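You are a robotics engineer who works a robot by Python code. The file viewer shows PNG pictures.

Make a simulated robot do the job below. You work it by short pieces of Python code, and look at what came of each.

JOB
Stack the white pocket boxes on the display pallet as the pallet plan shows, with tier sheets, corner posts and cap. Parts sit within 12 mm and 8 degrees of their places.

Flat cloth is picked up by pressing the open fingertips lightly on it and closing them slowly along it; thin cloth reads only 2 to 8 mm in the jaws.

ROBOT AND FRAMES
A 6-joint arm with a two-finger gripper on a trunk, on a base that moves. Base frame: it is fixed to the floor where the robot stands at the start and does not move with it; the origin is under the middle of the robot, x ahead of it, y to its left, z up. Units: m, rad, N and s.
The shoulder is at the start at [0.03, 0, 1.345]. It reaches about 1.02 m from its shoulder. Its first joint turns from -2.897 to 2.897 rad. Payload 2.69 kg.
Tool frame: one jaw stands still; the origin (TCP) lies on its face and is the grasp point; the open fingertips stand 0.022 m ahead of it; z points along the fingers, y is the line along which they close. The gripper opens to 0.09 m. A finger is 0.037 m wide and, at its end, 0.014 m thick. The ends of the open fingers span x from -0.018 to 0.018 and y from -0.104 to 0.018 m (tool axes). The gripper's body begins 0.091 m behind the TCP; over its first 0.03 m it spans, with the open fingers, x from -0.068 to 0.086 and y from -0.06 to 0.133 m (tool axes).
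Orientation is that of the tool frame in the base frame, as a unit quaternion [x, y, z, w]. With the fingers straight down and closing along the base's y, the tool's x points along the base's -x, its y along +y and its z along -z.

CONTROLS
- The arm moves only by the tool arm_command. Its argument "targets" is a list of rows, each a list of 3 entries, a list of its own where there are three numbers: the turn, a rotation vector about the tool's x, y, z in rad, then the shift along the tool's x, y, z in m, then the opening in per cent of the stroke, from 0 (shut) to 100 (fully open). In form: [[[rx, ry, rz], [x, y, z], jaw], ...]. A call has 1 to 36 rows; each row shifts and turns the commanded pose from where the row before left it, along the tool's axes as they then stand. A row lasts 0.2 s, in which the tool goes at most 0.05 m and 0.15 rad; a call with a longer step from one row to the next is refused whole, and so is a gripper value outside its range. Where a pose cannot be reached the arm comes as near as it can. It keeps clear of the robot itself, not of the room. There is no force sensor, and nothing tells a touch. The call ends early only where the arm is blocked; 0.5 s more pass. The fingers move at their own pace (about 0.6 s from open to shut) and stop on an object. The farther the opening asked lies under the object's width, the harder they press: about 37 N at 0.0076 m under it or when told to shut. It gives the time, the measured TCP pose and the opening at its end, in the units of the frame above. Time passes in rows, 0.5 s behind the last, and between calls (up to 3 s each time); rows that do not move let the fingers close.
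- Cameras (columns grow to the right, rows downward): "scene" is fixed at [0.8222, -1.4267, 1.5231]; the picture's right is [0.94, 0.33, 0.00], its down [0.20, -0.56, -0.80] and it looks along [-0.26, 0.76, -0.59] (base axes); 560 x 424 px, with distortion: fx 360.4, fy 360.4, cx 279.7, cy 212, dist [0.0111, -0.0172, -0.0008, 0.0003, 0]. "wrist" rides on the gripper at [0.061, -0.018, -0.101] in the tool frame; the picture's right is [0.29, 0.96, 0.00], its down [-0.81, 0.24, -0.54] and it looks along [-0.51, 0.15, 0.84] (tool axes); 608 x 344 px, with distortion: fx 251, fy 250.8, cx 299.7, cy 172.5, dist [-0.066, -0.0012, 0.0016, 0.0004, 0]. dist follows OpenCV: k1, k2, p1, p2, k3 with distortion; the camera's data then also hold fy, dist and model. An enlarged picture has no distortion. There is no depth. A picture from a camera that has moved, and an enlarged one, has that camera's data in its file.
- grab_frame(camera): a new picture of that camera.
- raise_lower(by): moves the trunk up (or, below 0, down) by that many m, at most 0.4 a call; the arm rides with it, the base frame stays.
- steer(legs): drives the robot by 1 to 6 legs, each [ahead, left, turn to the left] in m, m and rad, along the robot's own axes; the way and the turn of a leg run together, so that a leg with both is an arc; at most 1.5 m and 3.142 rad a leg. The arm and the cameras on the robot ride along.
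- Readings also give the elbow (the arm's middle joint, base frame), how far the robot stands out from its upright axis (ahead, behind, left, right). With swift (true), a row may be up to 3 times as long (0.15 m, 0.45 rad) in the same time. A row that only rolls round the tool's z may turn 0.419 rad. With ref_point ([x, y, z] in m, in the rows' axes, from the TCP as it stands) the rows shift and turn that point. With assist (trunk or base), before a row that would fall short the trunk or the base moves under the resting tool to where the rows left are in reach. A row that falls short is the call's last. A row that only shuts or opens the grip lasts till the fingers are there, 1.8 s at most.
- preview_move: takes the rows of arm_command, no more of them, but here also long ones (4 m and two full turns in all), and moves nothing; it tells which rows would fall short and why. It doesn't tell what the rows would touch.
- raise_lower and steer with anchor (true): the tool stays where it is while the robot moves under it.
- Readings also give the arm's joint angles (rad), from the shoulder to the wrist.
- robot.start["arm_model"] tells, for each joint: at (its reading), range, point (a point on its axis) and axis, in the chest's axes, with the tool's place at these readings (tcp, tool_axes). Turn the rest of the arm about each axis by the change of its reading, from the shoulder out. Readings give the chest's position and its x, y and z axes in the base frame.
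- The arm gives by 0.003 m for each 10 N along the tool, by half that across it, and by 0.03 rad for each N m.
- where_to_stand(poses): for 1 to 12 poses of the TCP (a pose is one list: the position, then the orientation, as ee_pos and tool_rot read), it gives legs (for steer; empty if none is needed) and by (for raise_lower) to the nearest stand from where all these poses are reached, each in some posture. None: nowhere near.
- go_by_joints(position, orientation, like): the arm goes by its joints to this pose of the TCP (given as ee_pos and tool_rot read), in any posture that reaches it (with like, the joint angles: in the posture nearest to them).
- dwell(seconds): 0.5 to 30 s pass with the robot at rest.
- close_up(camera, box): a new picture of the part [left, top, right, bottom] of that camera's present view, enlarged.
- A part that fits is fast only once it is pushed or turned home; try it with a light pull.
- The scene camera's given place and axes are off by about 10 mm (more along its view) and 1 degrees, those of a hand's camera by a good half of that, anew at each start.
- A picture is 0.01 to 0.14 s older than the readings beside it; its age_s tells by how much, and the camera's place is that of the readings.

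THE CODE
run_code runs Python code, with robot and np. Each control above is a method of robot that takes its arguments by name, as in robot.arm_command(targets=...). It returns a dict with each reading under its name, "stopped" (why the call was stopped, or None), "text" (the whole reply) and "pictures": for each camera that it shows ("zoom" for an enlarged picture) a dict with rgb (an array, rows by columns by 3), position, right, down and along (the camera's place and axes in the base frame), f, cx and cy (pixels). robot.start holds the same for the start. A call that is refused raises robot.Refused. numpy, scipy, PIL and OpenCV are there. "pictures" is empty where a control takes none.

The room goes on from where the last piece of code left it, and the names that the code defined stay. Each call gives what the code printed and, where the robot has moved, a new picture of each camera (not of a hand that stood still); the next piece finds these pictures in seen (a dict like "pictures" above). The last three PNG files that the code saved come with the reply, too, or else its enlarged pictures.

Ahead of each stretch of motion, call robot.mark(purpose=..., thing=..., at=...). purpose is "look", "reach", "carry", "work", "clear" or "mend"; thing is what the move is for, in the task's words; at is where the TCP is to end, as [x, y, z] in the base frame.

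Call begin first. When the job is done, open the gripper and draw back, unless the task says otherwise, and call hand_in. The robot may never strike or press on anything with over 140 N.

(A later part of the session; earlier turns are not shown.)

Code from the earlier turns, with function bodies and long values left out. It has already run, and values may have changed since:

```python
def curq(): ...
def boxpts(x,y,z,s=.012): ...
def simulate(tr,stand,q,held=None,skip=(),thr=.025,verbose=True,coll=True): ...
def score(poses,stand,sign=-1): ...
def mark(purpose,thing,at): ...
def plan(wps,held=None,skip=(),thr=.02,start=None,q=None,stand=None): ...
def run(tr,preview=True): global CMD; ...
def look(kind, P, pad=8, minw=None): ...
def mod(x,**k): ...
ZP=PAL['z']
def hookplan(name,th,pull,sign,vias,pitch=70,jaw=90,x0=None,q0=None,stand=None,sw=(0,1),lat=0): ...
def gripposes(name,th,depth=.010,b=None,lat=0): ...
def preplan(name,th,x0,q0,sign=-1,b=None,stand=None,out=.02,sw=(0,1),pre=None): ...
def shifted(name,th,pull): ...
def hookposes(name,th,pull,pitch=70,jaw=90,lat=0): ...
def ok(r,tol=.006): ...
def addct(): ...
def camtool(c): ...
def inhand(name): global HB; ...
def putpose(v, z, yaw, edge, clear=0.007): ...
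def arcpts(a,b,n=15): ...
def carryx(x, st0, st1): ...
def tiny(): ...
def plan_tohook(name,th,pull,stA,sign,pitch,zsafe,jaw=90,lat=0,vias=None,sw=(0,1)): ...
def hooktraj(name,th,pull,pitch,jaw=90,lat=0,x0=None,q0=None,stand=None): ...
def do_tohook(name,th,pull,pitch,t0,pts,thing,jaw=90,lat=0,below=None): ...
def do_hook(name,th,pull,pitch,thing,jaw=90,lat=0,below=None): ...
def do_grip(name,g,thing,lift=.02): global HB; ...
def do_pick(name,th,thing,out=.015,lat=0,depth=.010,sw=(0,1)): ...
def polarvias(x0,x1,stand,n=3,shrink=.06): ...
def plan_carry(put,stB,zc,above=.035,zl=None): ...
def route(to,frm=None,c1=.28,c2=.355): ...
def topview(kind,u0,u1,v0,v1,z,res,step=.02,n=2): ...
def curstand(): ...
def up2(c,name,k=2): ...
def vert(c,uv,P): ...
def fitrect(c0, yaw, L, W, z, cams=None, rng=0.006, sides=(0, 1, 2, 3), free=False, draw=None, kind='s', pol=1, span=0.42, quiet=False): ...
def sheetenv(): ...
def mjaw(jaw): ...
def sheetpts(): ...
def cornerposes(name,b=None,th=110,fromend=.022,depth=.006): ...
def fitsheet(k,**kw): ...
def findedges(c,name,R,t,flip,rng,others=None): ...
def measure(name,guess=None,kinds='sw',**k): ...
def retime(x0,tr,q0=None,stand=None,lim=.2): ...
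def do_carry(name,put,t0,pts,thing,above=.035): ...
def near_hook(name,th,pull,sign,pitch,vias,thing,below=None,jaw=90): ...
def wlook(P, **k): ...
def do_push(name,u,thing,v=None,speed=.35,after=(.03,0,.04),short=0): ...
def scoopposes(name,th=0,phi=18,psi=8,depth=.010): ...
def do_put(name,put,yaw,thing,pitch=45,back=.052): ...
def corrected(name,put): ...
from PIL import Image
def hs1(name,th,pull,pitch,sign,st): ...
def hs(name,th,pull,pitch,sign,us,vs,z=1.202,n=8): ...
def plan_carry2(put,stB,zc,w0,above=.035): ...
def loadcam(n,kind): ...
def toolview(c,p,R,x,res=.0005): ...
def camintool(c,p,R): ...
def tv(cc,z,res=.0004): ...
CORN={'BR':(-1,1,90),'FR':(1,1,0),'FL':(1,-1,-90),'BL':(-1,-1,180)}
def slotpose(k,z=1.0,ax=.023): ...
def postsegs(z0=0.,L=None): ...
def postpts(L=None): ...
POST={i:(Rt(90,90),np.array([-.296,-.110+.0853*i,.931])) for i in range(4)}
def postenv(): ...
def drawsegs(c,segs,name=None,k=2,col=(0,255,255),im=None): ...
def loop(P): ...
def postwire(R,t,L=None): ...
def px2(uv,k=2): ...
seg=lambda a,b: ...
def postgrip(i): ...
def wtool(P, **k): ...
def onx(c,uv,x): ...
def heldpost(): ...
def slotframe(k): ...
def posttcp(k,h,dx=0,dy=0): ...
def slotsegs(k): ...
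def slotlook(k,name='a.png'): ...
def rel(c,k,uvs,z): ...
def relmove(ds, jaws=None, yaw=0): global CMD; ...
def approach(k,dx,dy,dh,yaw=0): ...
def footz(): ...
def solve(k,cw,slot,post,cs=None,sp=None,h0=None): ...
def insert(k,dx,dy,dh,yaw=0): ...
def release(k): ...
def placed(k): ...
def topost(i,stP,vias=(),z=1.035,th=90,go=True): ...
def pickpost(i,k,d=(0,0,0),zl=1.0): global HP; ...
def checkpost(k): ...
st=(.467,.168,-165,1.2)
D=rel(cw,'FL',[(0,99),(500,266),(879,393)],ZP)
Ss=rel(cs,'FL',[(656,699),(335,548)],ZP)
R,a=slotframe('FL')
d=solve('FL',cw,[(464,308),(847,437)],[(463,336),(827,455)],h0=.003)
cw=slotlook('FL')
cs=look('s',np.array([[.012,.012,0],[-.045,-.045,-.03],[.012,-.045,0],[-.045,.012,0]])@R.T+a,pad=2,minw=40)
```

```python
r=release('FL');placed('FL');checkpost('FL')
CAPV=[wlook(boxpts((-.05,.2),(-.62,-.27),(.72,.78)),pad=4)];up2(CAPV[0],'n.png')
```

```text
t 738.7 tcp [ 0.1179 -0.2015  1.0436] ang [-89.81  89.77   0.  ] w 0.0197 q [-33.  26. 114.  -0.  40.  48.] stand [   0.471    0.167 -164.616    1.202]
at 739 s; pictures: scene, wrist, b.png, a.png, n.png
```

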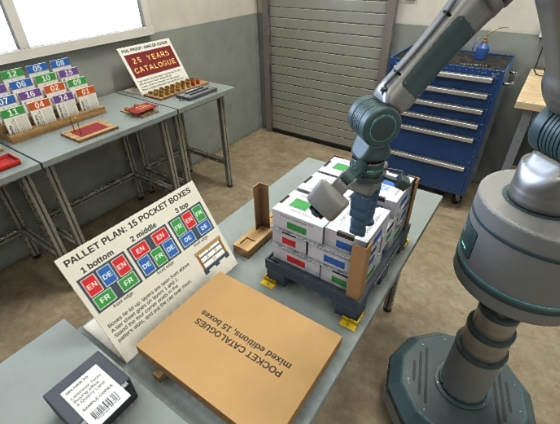

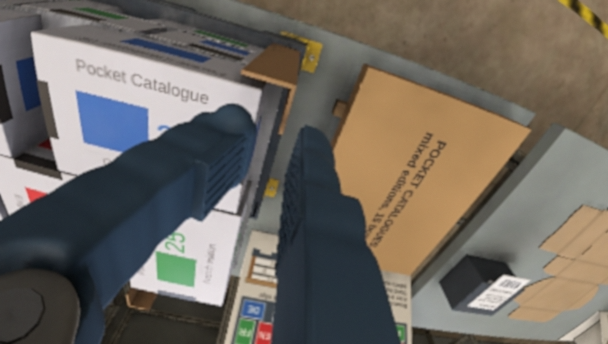

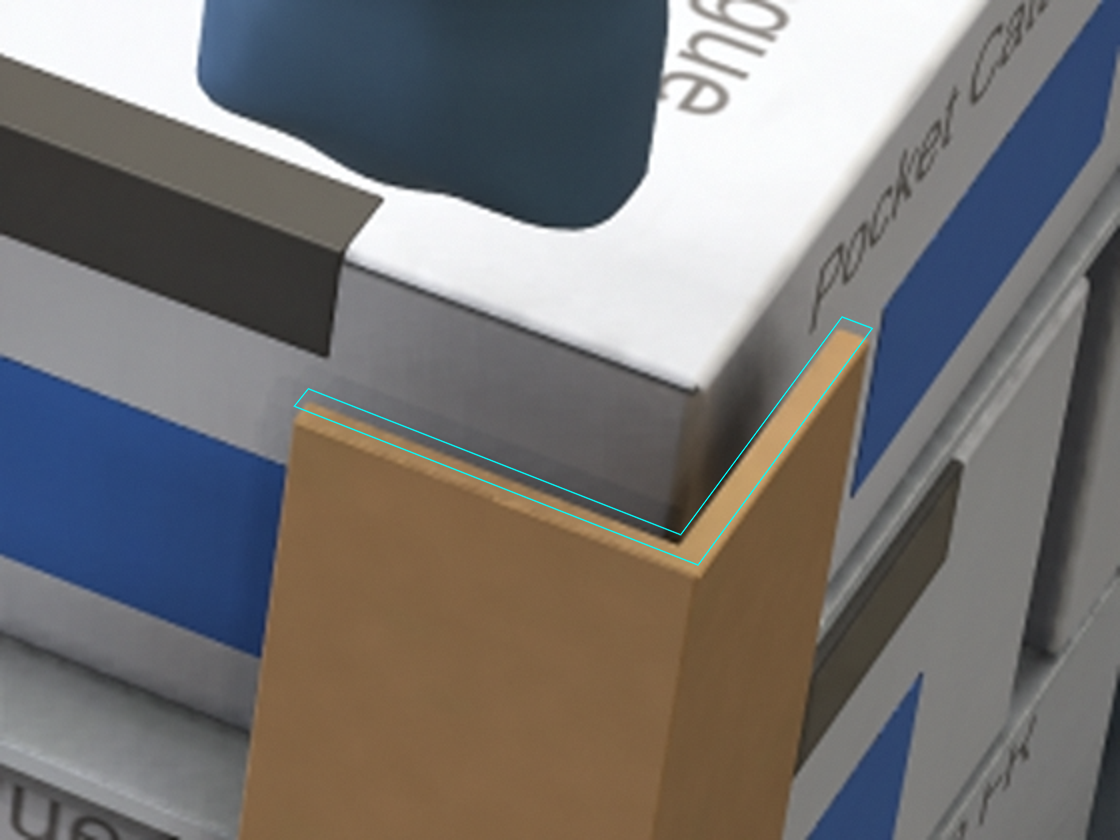

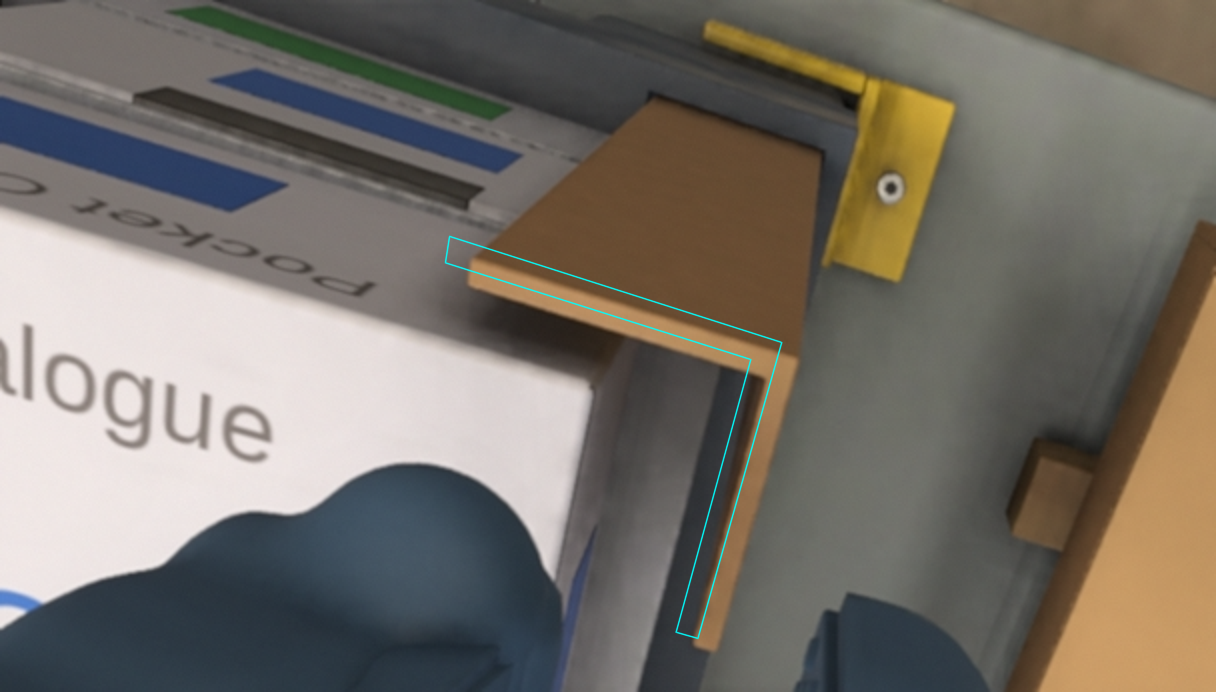

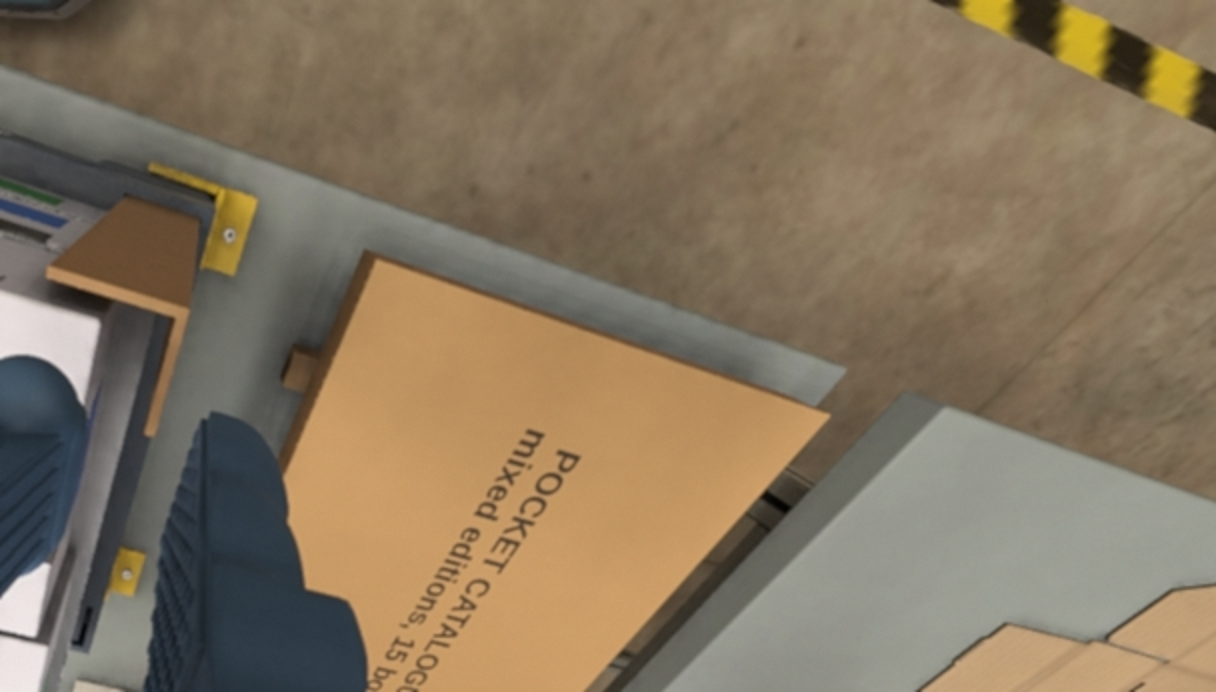

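```python
POST[1]=(POST[1][0],np.array([-.2987,-.0228,.9307]));postenv()
xa=mod(postgrip(1),z=1.02,dv=.005);tr=plan([(np.array([-.18,-.06,1.045,50,90,0,22]),1,.4),(xa,1,.3)],thr=.035)
mark('reach','corner post',postgrip(1));r=run(tr);ok(r,.01)
R,t=POST[1];cw=wlook(np.vstack([postsegs(-.01),postsegs(.04)])@R.T+t,pad=10);drawsegs(cw,loop(postsegs()@R.T+t),'a.png')
```

```text
24 rows err 0.0000 q_end [   2.   62.   49.    0.   69. -166.] margins [132.  56.  33. 164.  46.   6.] min|j6| 40 maxstep 0.18
t 744.6 tcp [-0.2758 -0.0164  1.0202] ang [90.19 89.97  0.  ] w 0.0197 q [   1.   61.   52.    0.   67. -166.] stand [   0.467    0.167 -164.616    1.201]
  err mm [-1.1  1.4  0.2] deg [-0.03  0.23  0.19]
at 745 s; pictures: scene, wrist, a.png
```

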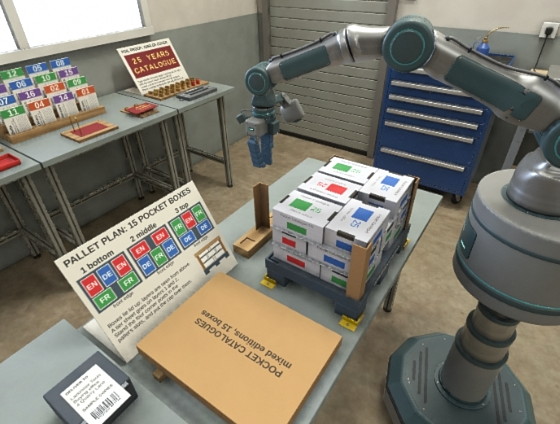

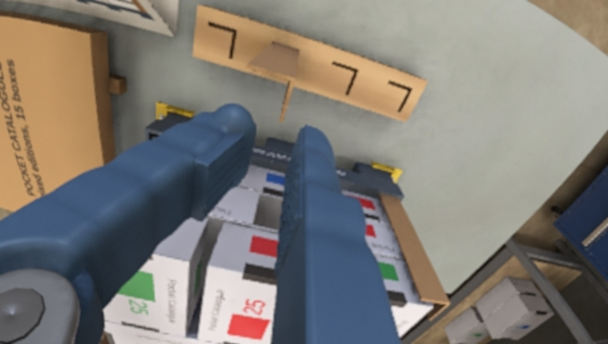

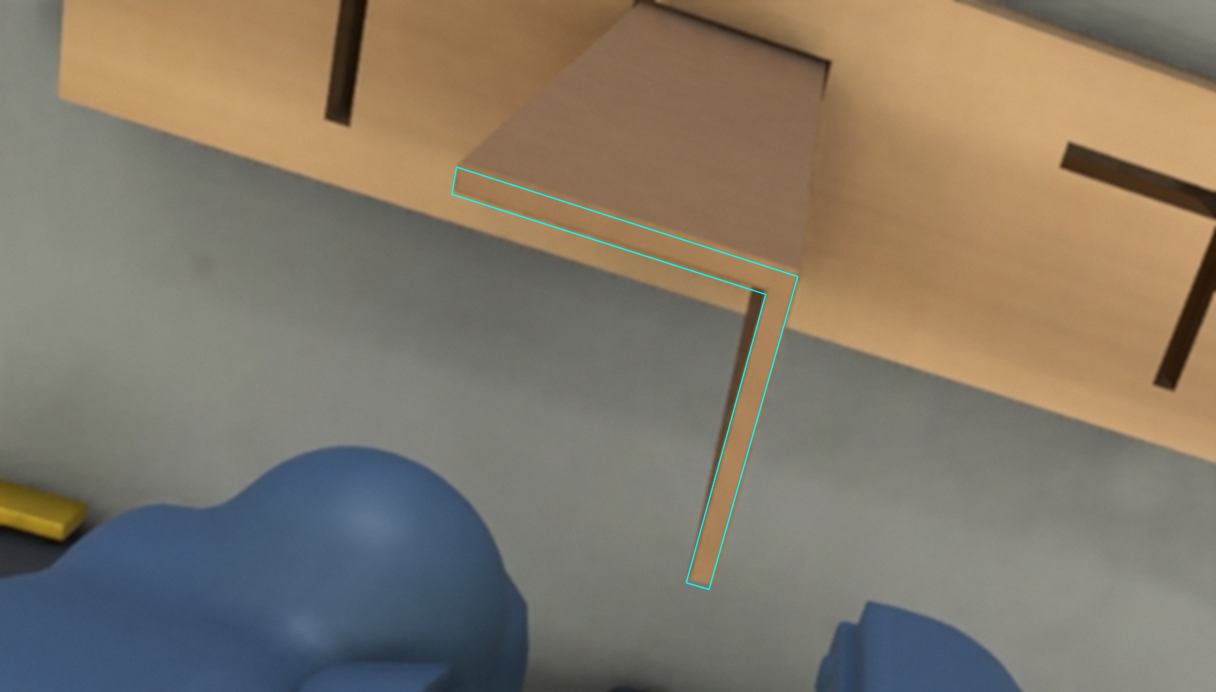

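```python
cw=pickpost(1,'BL',(0,.0002,0),zl=1.0)
CORN['BL']=(-1,-1,-180);hv=posttcp('BL',.016,.003,.005)
w=[(np.array([-.245,-.09,1.03,-30,90,0,0]),1,.5),(np.array([-.205,-.185,1.03,-160,90,0,0]),1,.4),(mod(hv,du=-.012,dv=-.011,dz=.004),.8,.2),(hv,.15,.2)]
tr=plan(w,held=heldpost(),thr=.035);o=simulate(tr[:-5],curstand(),curq(),held=heldpost(),thr=.04)
```

```text
16 rows err 0.0000 q_end [   1.   63.   51.    0.   66. -166.] margins [162.  49.  49. 164.  48.   5.] min|j6| 60 maxstep 0.05
t 753.5 tcp [-0.2734 -0.0233  0.9999] ang [89.72 89.79  0.  ] w 0.003 q [   1.   62.   52.    0.   66. -166.] stand [   0.467    0.167 -164.616    1.201]
  err mm [ 1.3 -0.7 -0.1] deg [-0.21 -0.14 -0.28]
37 rows err 0.0000 q_end [-14.  51.  72.   0.  57. 119.] margins [150.  56.  50. 164.  48.   9.] min|j6| 57 maxstep 0.15
   near: held-sheet1 9mm@36, held-sheet2 9mm@36, held-EN3 11mm@36, held-EN1 11mm@36, held-FR4 12mm@36, held-pallet 16mm@36, moving-FR4 19mm@36, fixed-FR4 21mm@36
32 rows err 0.0000 q_end [-13.  57.  58.   0.  65. 105.] margins [151.  56.  50. 164.  48.   9.] min|j6| 65 maxstep 0.15
   near: held-sheet2 19mm@31, held-sheet1 20mm@31, held-FR4 23mm@31, held-EN1 24mm@31, held-EN3 24mm@31, held-pallet 25mm@31
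at 753 s; pictures: scene, wrist, a.png
```

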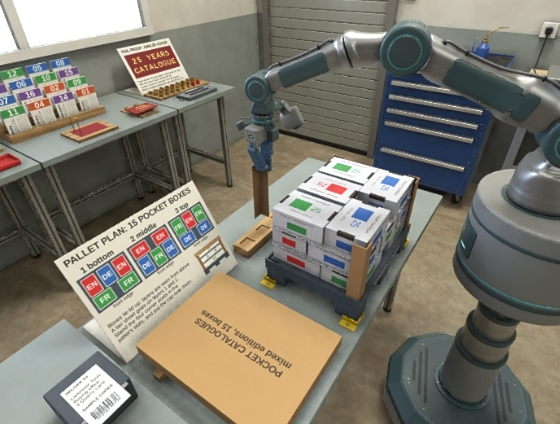

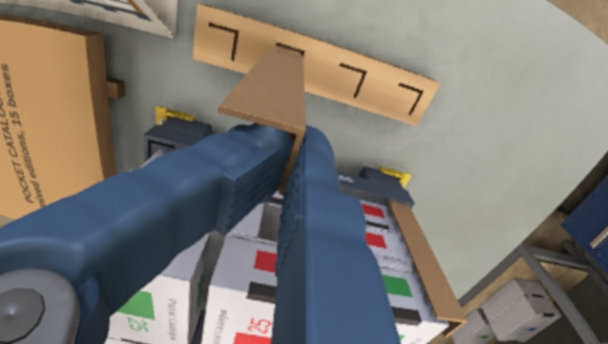

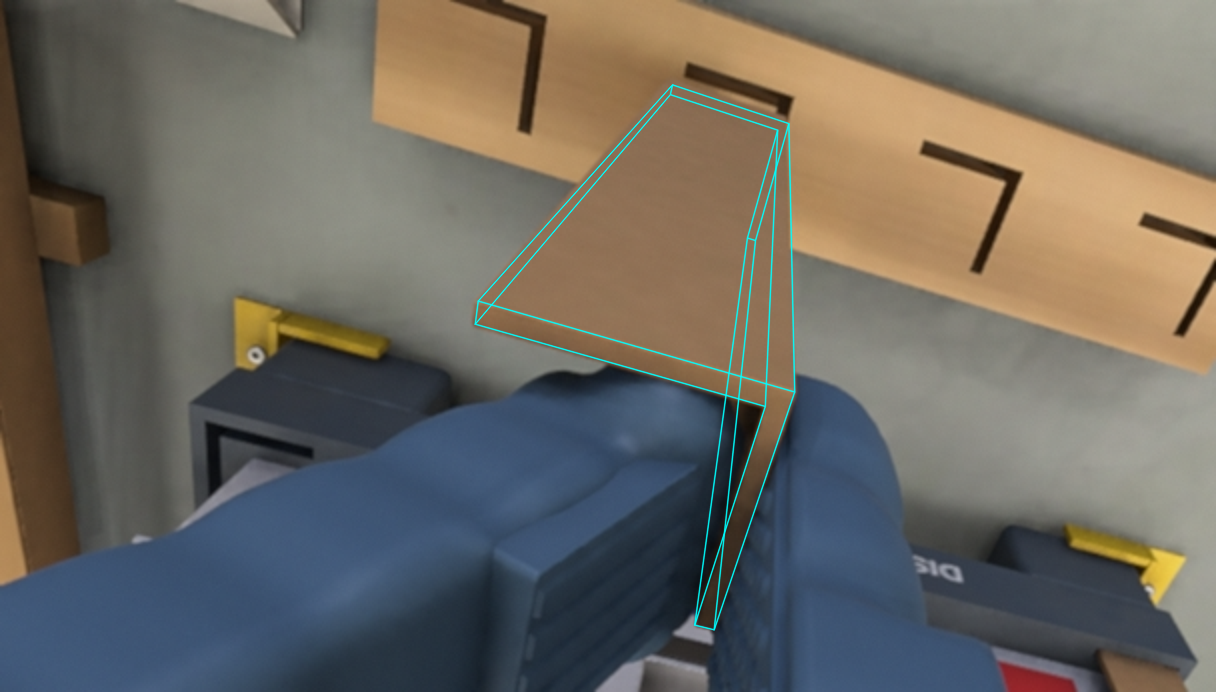

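```python
w=[(np.array([-.245,-.09,1.03,-30,90,0,0]),1,.5),(np.array([-.205,-.185,1.03,-160,90,0,0]),1,.4),(mod(hv,du=-.012,dv=-.011,dz=.004),1,.2),(hv,.22,.2)]
tr=plan(w,held=heldpost(),thr=.012);assert len(tr)<=36
mark('carry','corner post',posttcp('BL',-.008));r=run(tr);ok(r,.01);print(footz()-ZP);cw=slotlook('BL');drawsegs(cw,[],'a.png')
R,a=slotframe('BL');cs=look('s',np.array([[.012,.012,0],[-.045,-.045,-.03],[.012,-.045,0],[-.045,.012,0]])@R.T+a,pad=2,minw=40);drawsegs(cs,[],'b.png')
```

```text
36 rows err 0.0000 q_end [-14.  51.  72.   0.  57. 119.] margins [150.  56.  50. 164.  48.   9.] min|j6| 57 maxstep 0.15
   near: held-sheet1 9mm@35, held-sheet2 9mm@35, held-EN3 11mm@35, held-EN1 11mm@35
t 762.0 tcp [-0.1487 -0.1706  1.0208] ang [-179.9    90.11    0.  ] w 0.003 q [-14.  50.  72.  -0.  57. 120.] stand [   0.469    0.166 -164.616    1.201]
  err mm [-0.2  1.8  1.6] deg [0.23 0.11 0.1 ]
0.01747345261827904
at 762 s; pictures: scene, wrist, a.png, b.png
```

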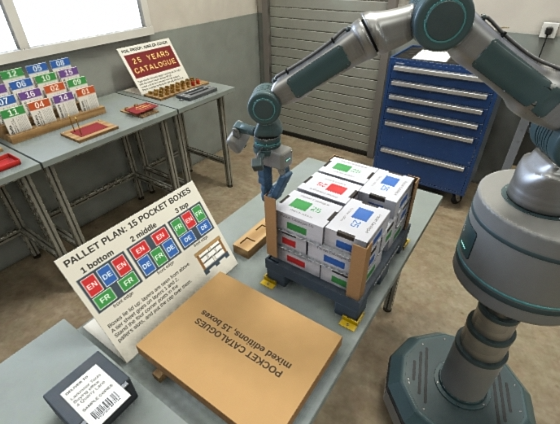

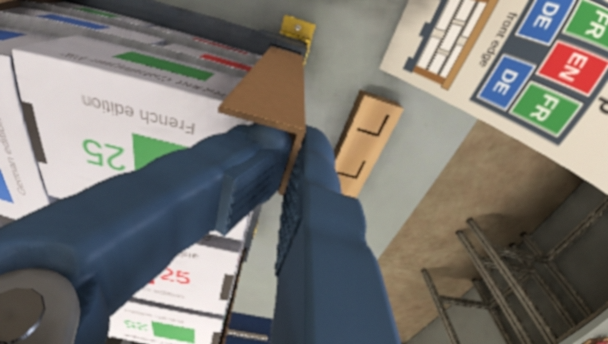

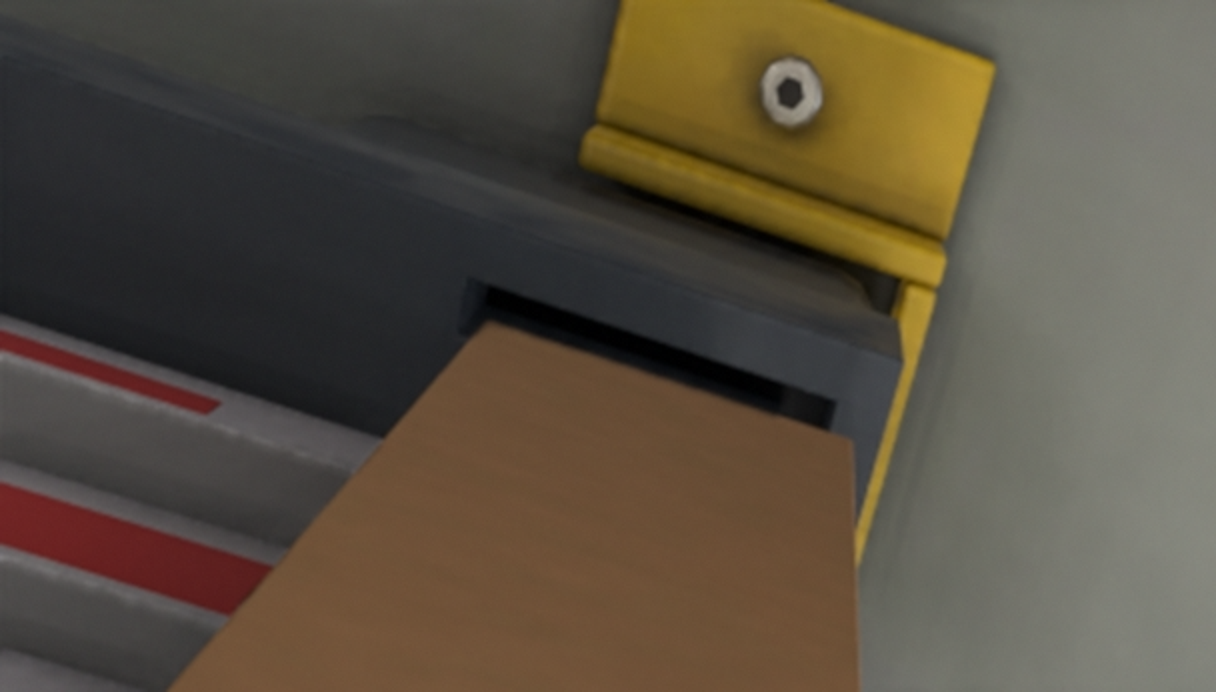

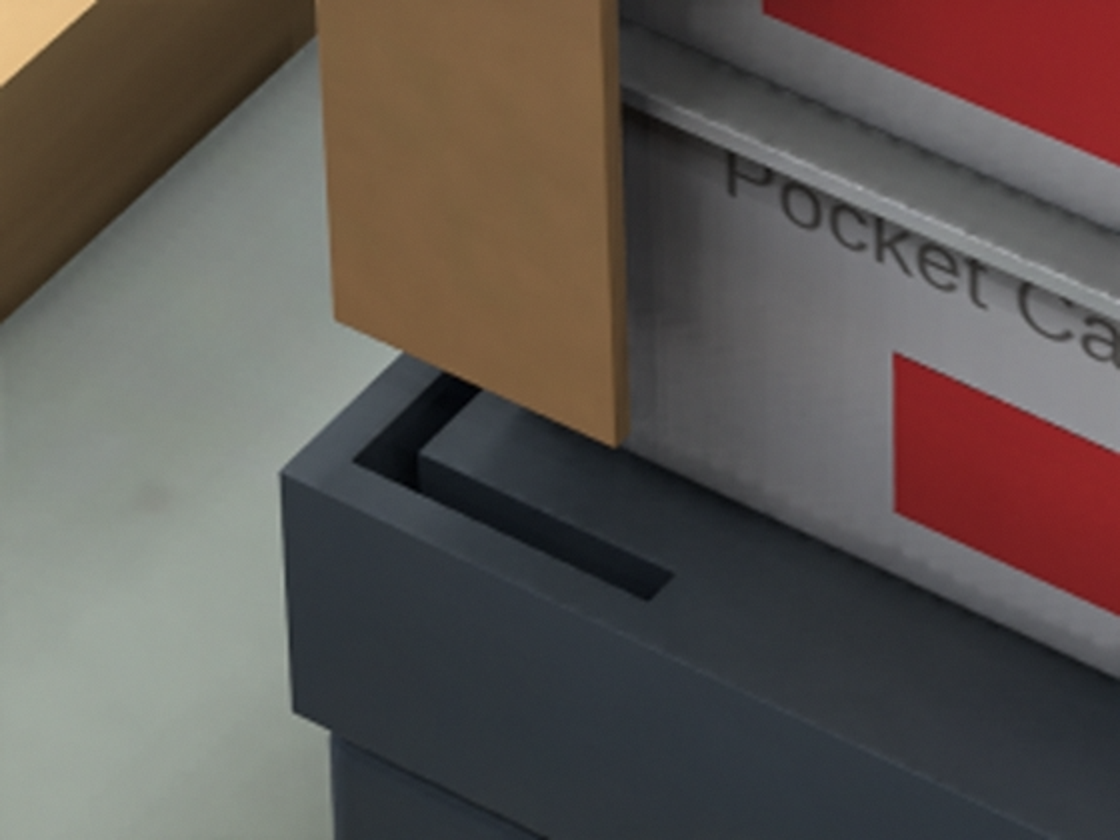

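```python
def joint(k,wslot,wpost,sslot,spost):
    Sw=rel(cw,k,wslot,ZP);Ss=rel(cs,k,sslot,ZP);best=[]
    for h in np.arange(-.002,.026,.0002):
        P=rel(cw,k,wpost,ZP+h);Ps=rel(cs,k,spost,ZP+h);f=lambda P,S_:np.array([P[:,0].mean()-(S_[:,0].mean()-1.1),P[:,1].mean()-S_[:,1].mean()])
        best.append((np.linalg.norm(f(P,Sw)-f(Ps,Ss)),h,f(P,Sw),f(Ps,Ss),np.degrees((P[1,0]-P[0,0])/(P[1,1]-P[0,1])-(Sw[1,0]-Sw[0,0])/(Sw[1,1]-Sw[0,1]))))
    b=min(best,key=lambda t:t[0]);print(b);return b[1],(b[2]+b[3])/2
h,d=joint('BL',[(470,277),(836,401)],[(488,321),(853,440)],[(650,601),(353,461)],[(616,447),(335,318)])
assert .012<h<.024 and np.abs(d).max()<7
r=approach('BL',-d[0]/1000,-d[1]/1000,h-.003);cw=slotlook('BL');drawsegs(cw,[],'a.png')
cs=look('s',np.array([[.012,.012,0],[-.045,-.045,-.03],[.012,-.045,0],[-.045,.012,0]])@R.T+a,pad=2,minw=40);drawsegs(cs,[],'b.png')
```

```text
(np.float64(0.12332050861752013), np.float64(0.01880000000000001), array([0.4474, 2.9997]), array([0.4944, 3.1137]), np.float64(0.5212990279294658))
t 763.1 tcp [-0.1449 -0.1713  1.0035] ang [-179.9    90.11    0.  ] w 0.003 q [-14.  51.  74.  -0.  55. 120.] stand [   0.469    0.166 -164.616    1.201]
at 763 s; pictures: scene, wrist, a.png, b.png
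```

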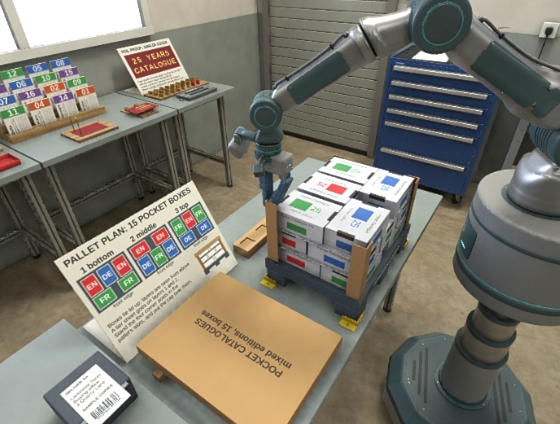

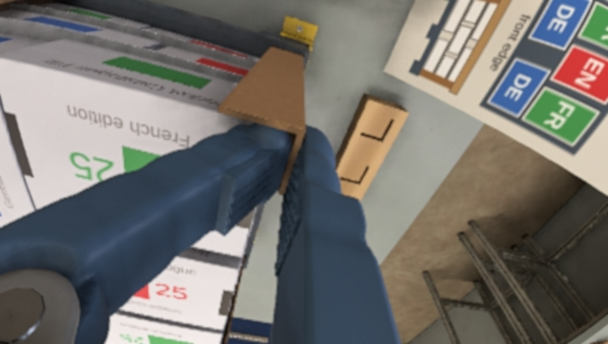

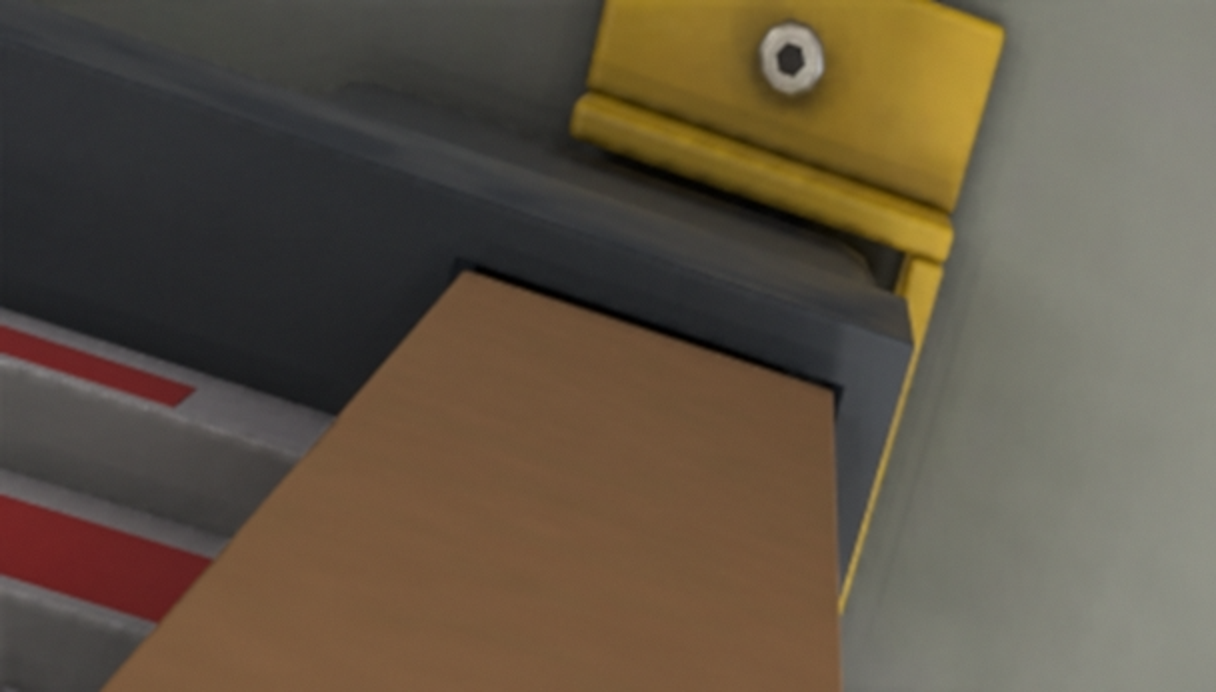

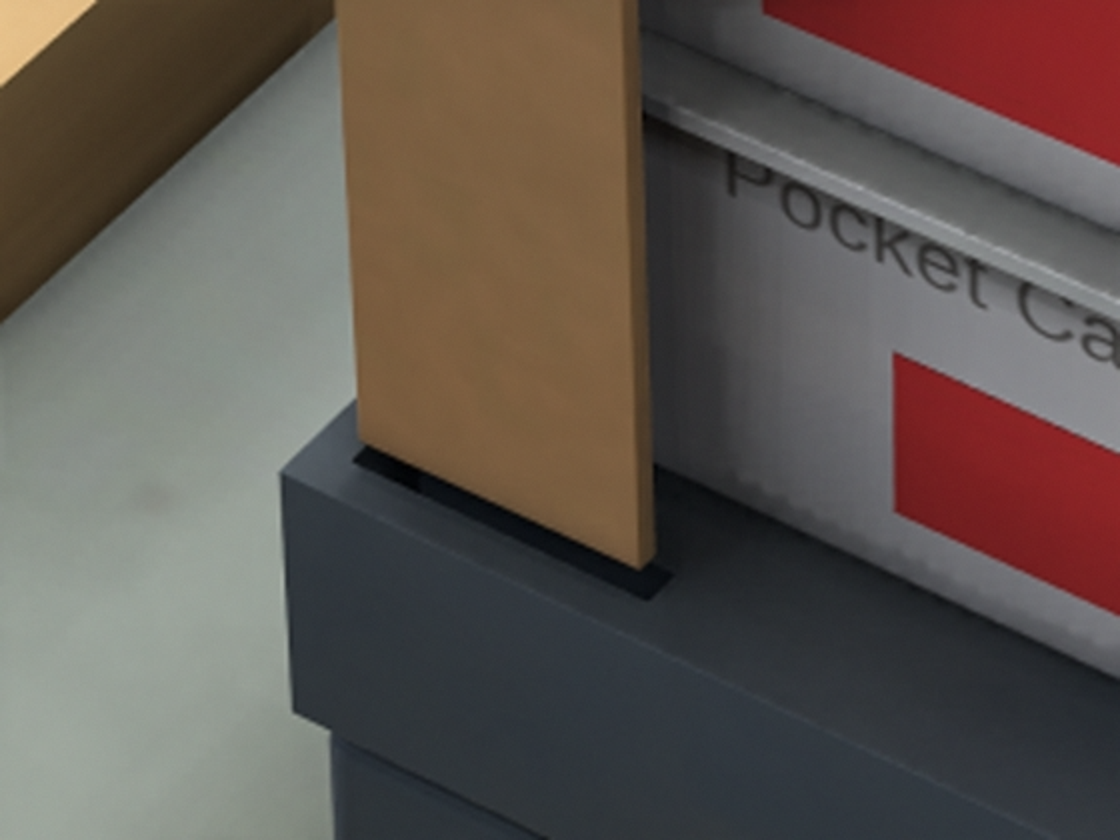

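```python
h,d=joint('BL',[(458,258),(843,387)],[(468,269),(833,389)],[(650,601),(353,461)],[(639,570),(358,438)])
assert h<.006 and np.abs(d).max()<1.5
r=insert('BL',-d[0]/1000,-d[1]/1000,h+.0075);cw=slotlook('BL');drawsegs(cw,[],'a.png')
cs=look('s',np.array([[.012,.012,0],[-.045,-.045,-.03],[.012,-.045,0],[-.045,.012,0]])@R.T+a,pad=2,minw=40);drawsegs(cs,[],'b.png')
```

```text
(np.float64(0.12153580715561414), np.float64(0.0036000000000000025), array([1.0314, 0.1838]), array([1.024 , 0.3052]), np.float64(0.2865073390981377))
t 764.4 tcp [-0.1447 -0.1689  0.9934] ang [-179.9    90.11    0.  ] w 0.003 q [-14.  52.  74.  -0.  54. 120.] stand [   0.469    0.166 -164.616    1.201]
at 764 s; pictures: scene, wrist, a.png, b.png
```

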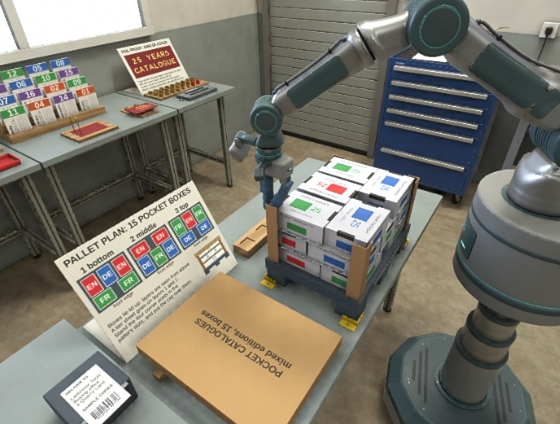

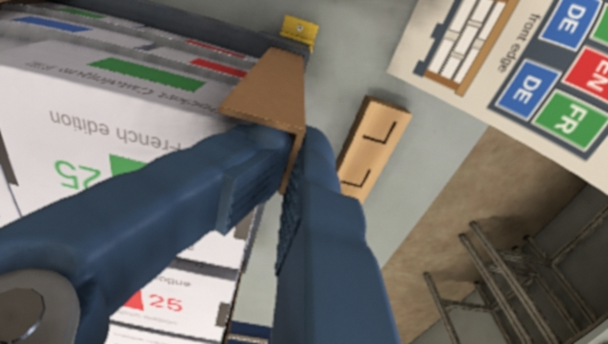

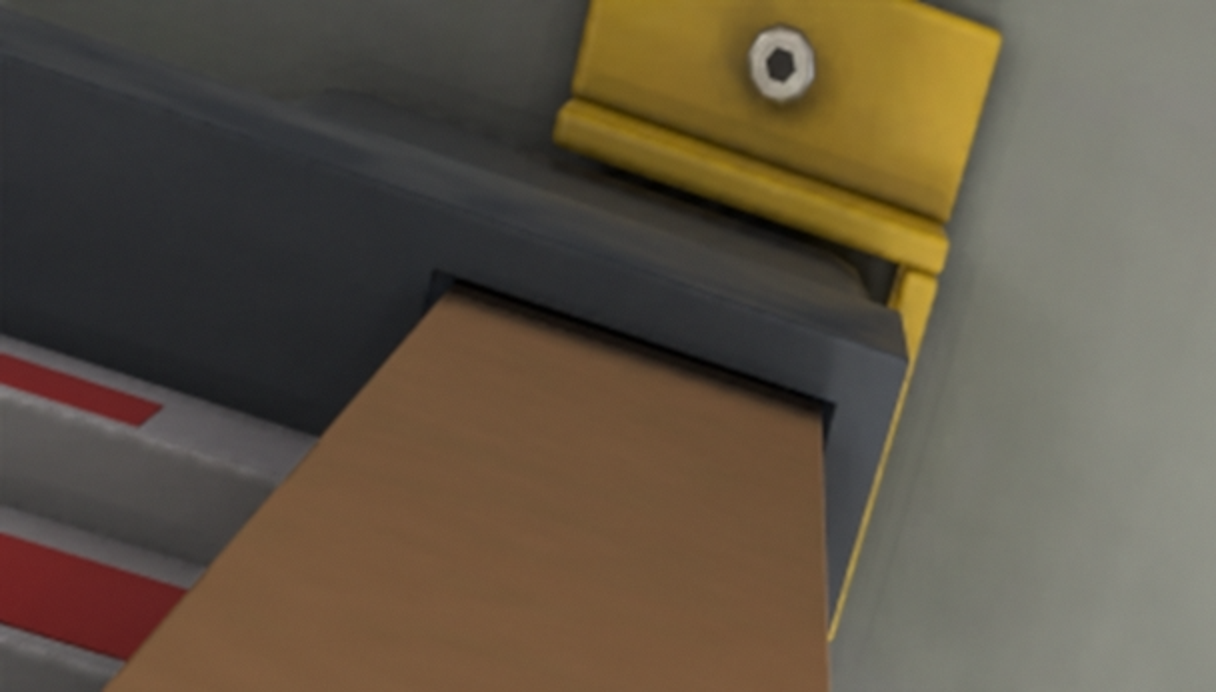

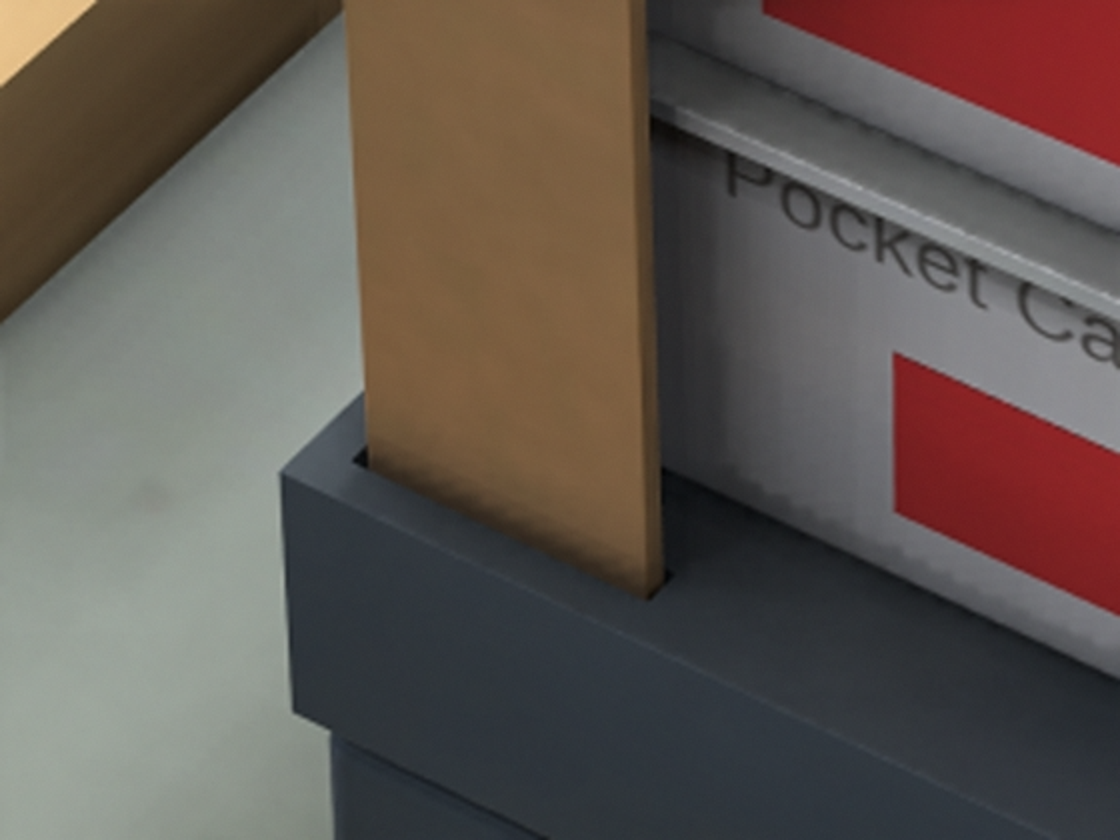

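```python
r=release('BL');placed('BL');checkpost('BL')
c=look('s',boxpts((-.27,.2),(-.62,-.27),(.72,.78)),pad=2);up2(c,'n.png')
```

```text
t 766.6 tcp [-0.1482 -0.1692  1.0452] ang [-179.9    89.88    0.  ] w 0.0202 q [-14.  49.  72.  -0.  60. 119.] stand [   0.469    0.166 -164.616    1.201]
at 767 s; pictures: scene, wrist, b.png, a.png, n.png
```

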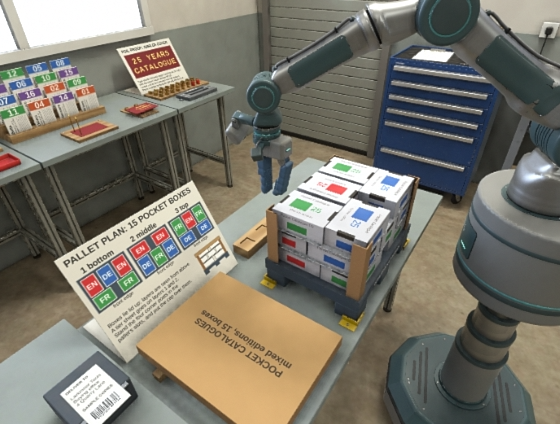

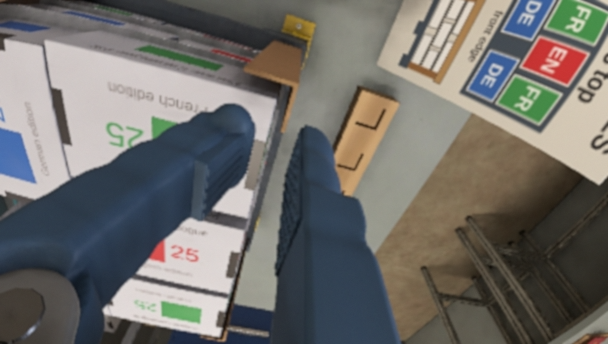

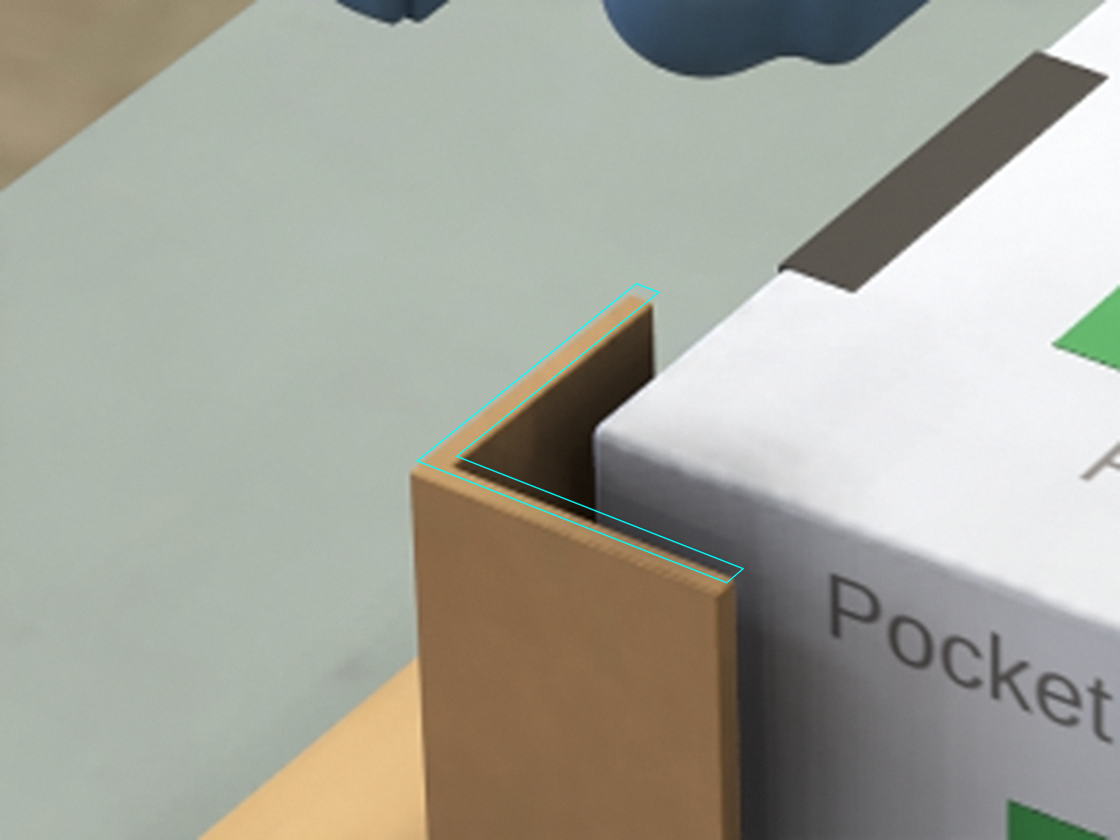

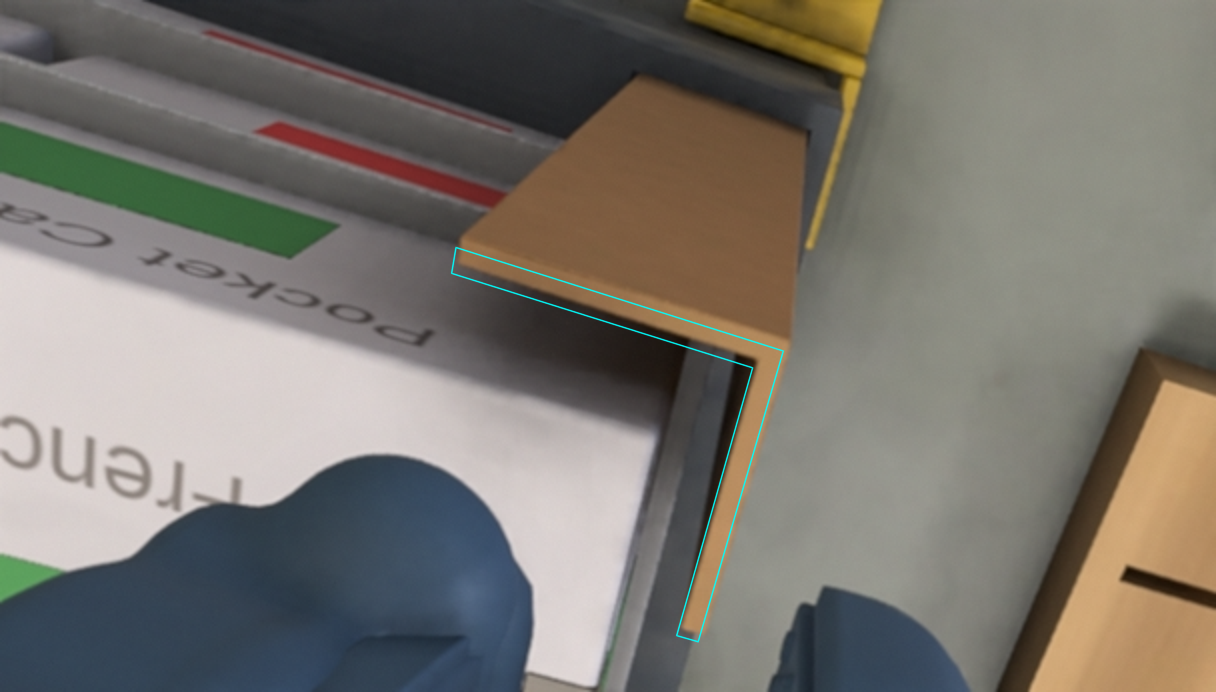

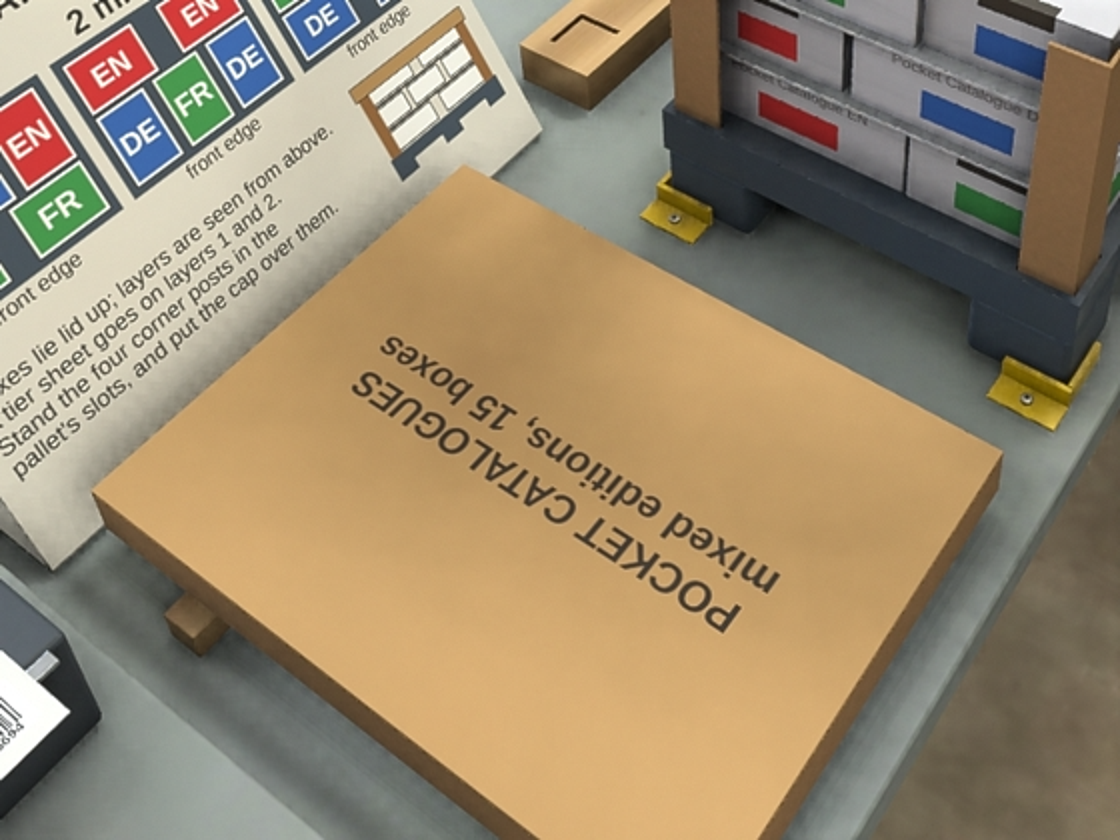

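```python
CN={}
for nm,P in dict(FRt=(.15,-.292,.7744),FLt=(.15,-.592,.7744),BLt=(-.25,-.592,.7744),BRt=(-.25,-.292,.7744)).items():
    P=np.array(P);CN[nm]=look('s',np.array([P+[0,0,.01],P-[0,0,.06]]),pad=4,minw=60)
ims=[]
def capwire(R,t,L=.4,W=.3002,H=.0345):
    a=np.array([[sx*L/2,sy*W/2,0] for sx,sy in((1,1),(1,-1),(-1,-1),(-1,1))]);A=a@R.T+t;B=(a-[0,0,H])@R.T+t;return loop(A)+loop(B)+list(zip(A,B))
for k,c in CN.items():ims.append(drawsegs(c,capwire(np.eye(3),np.array([-.05,-.4418,.7744])),k=1))
Image.fromarray(np.vstack([np.hstack(ims[:2]),np.hstack(ims[2:])])).save('a.png')
st=curstand()
for nm,x,s_ in[('pre',[.21,-.442,.745,0,10,0],st),('grip',[.159,-.442,.7416,0,10,0],st),('up',[.159,-.442,1.1,0,10,0],st),('put here',[0,.209,.952,90,10,0],st),('putB',[0,.209,.952,90,10,0],(.5,.5,-150,1.2)),('putB2',[0,.209,.952,90,10,0],(.5,.4,-160,1.2))]:
    s,Q=score([np.array(x)],s_,-1);print(nm,round(s),Q)
```

```text
Traceback (most recent call last):
  File "code202", line 7, in <module>
    for k,c in CN.items():ims.append(drawsegs(c,capwire(np.eye(3),np.array([-.05,-.4418,.7744])),k=1))
                                     ~~~~~~~~^^^^^^^^^^^^^^^^^^^^^^^^^^^^^^^^^^^^^^^^^^^^^^^^^^^^^^^^
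  File "code168", line 15, in drawsegs
    if im is None:im=np.array(Image.fromarray(c['rgb']).resize((c['rgb'].shape[1]*k,c['rgb'].shape[0]*k),Image.BICUBIC))
                                              ~^^^^^^^
TypeError: 'NoneType' object is not subscriptable
at 767 s; pictures: 853_zoom.png, 854_zoom.png, 855_zoom.png
```

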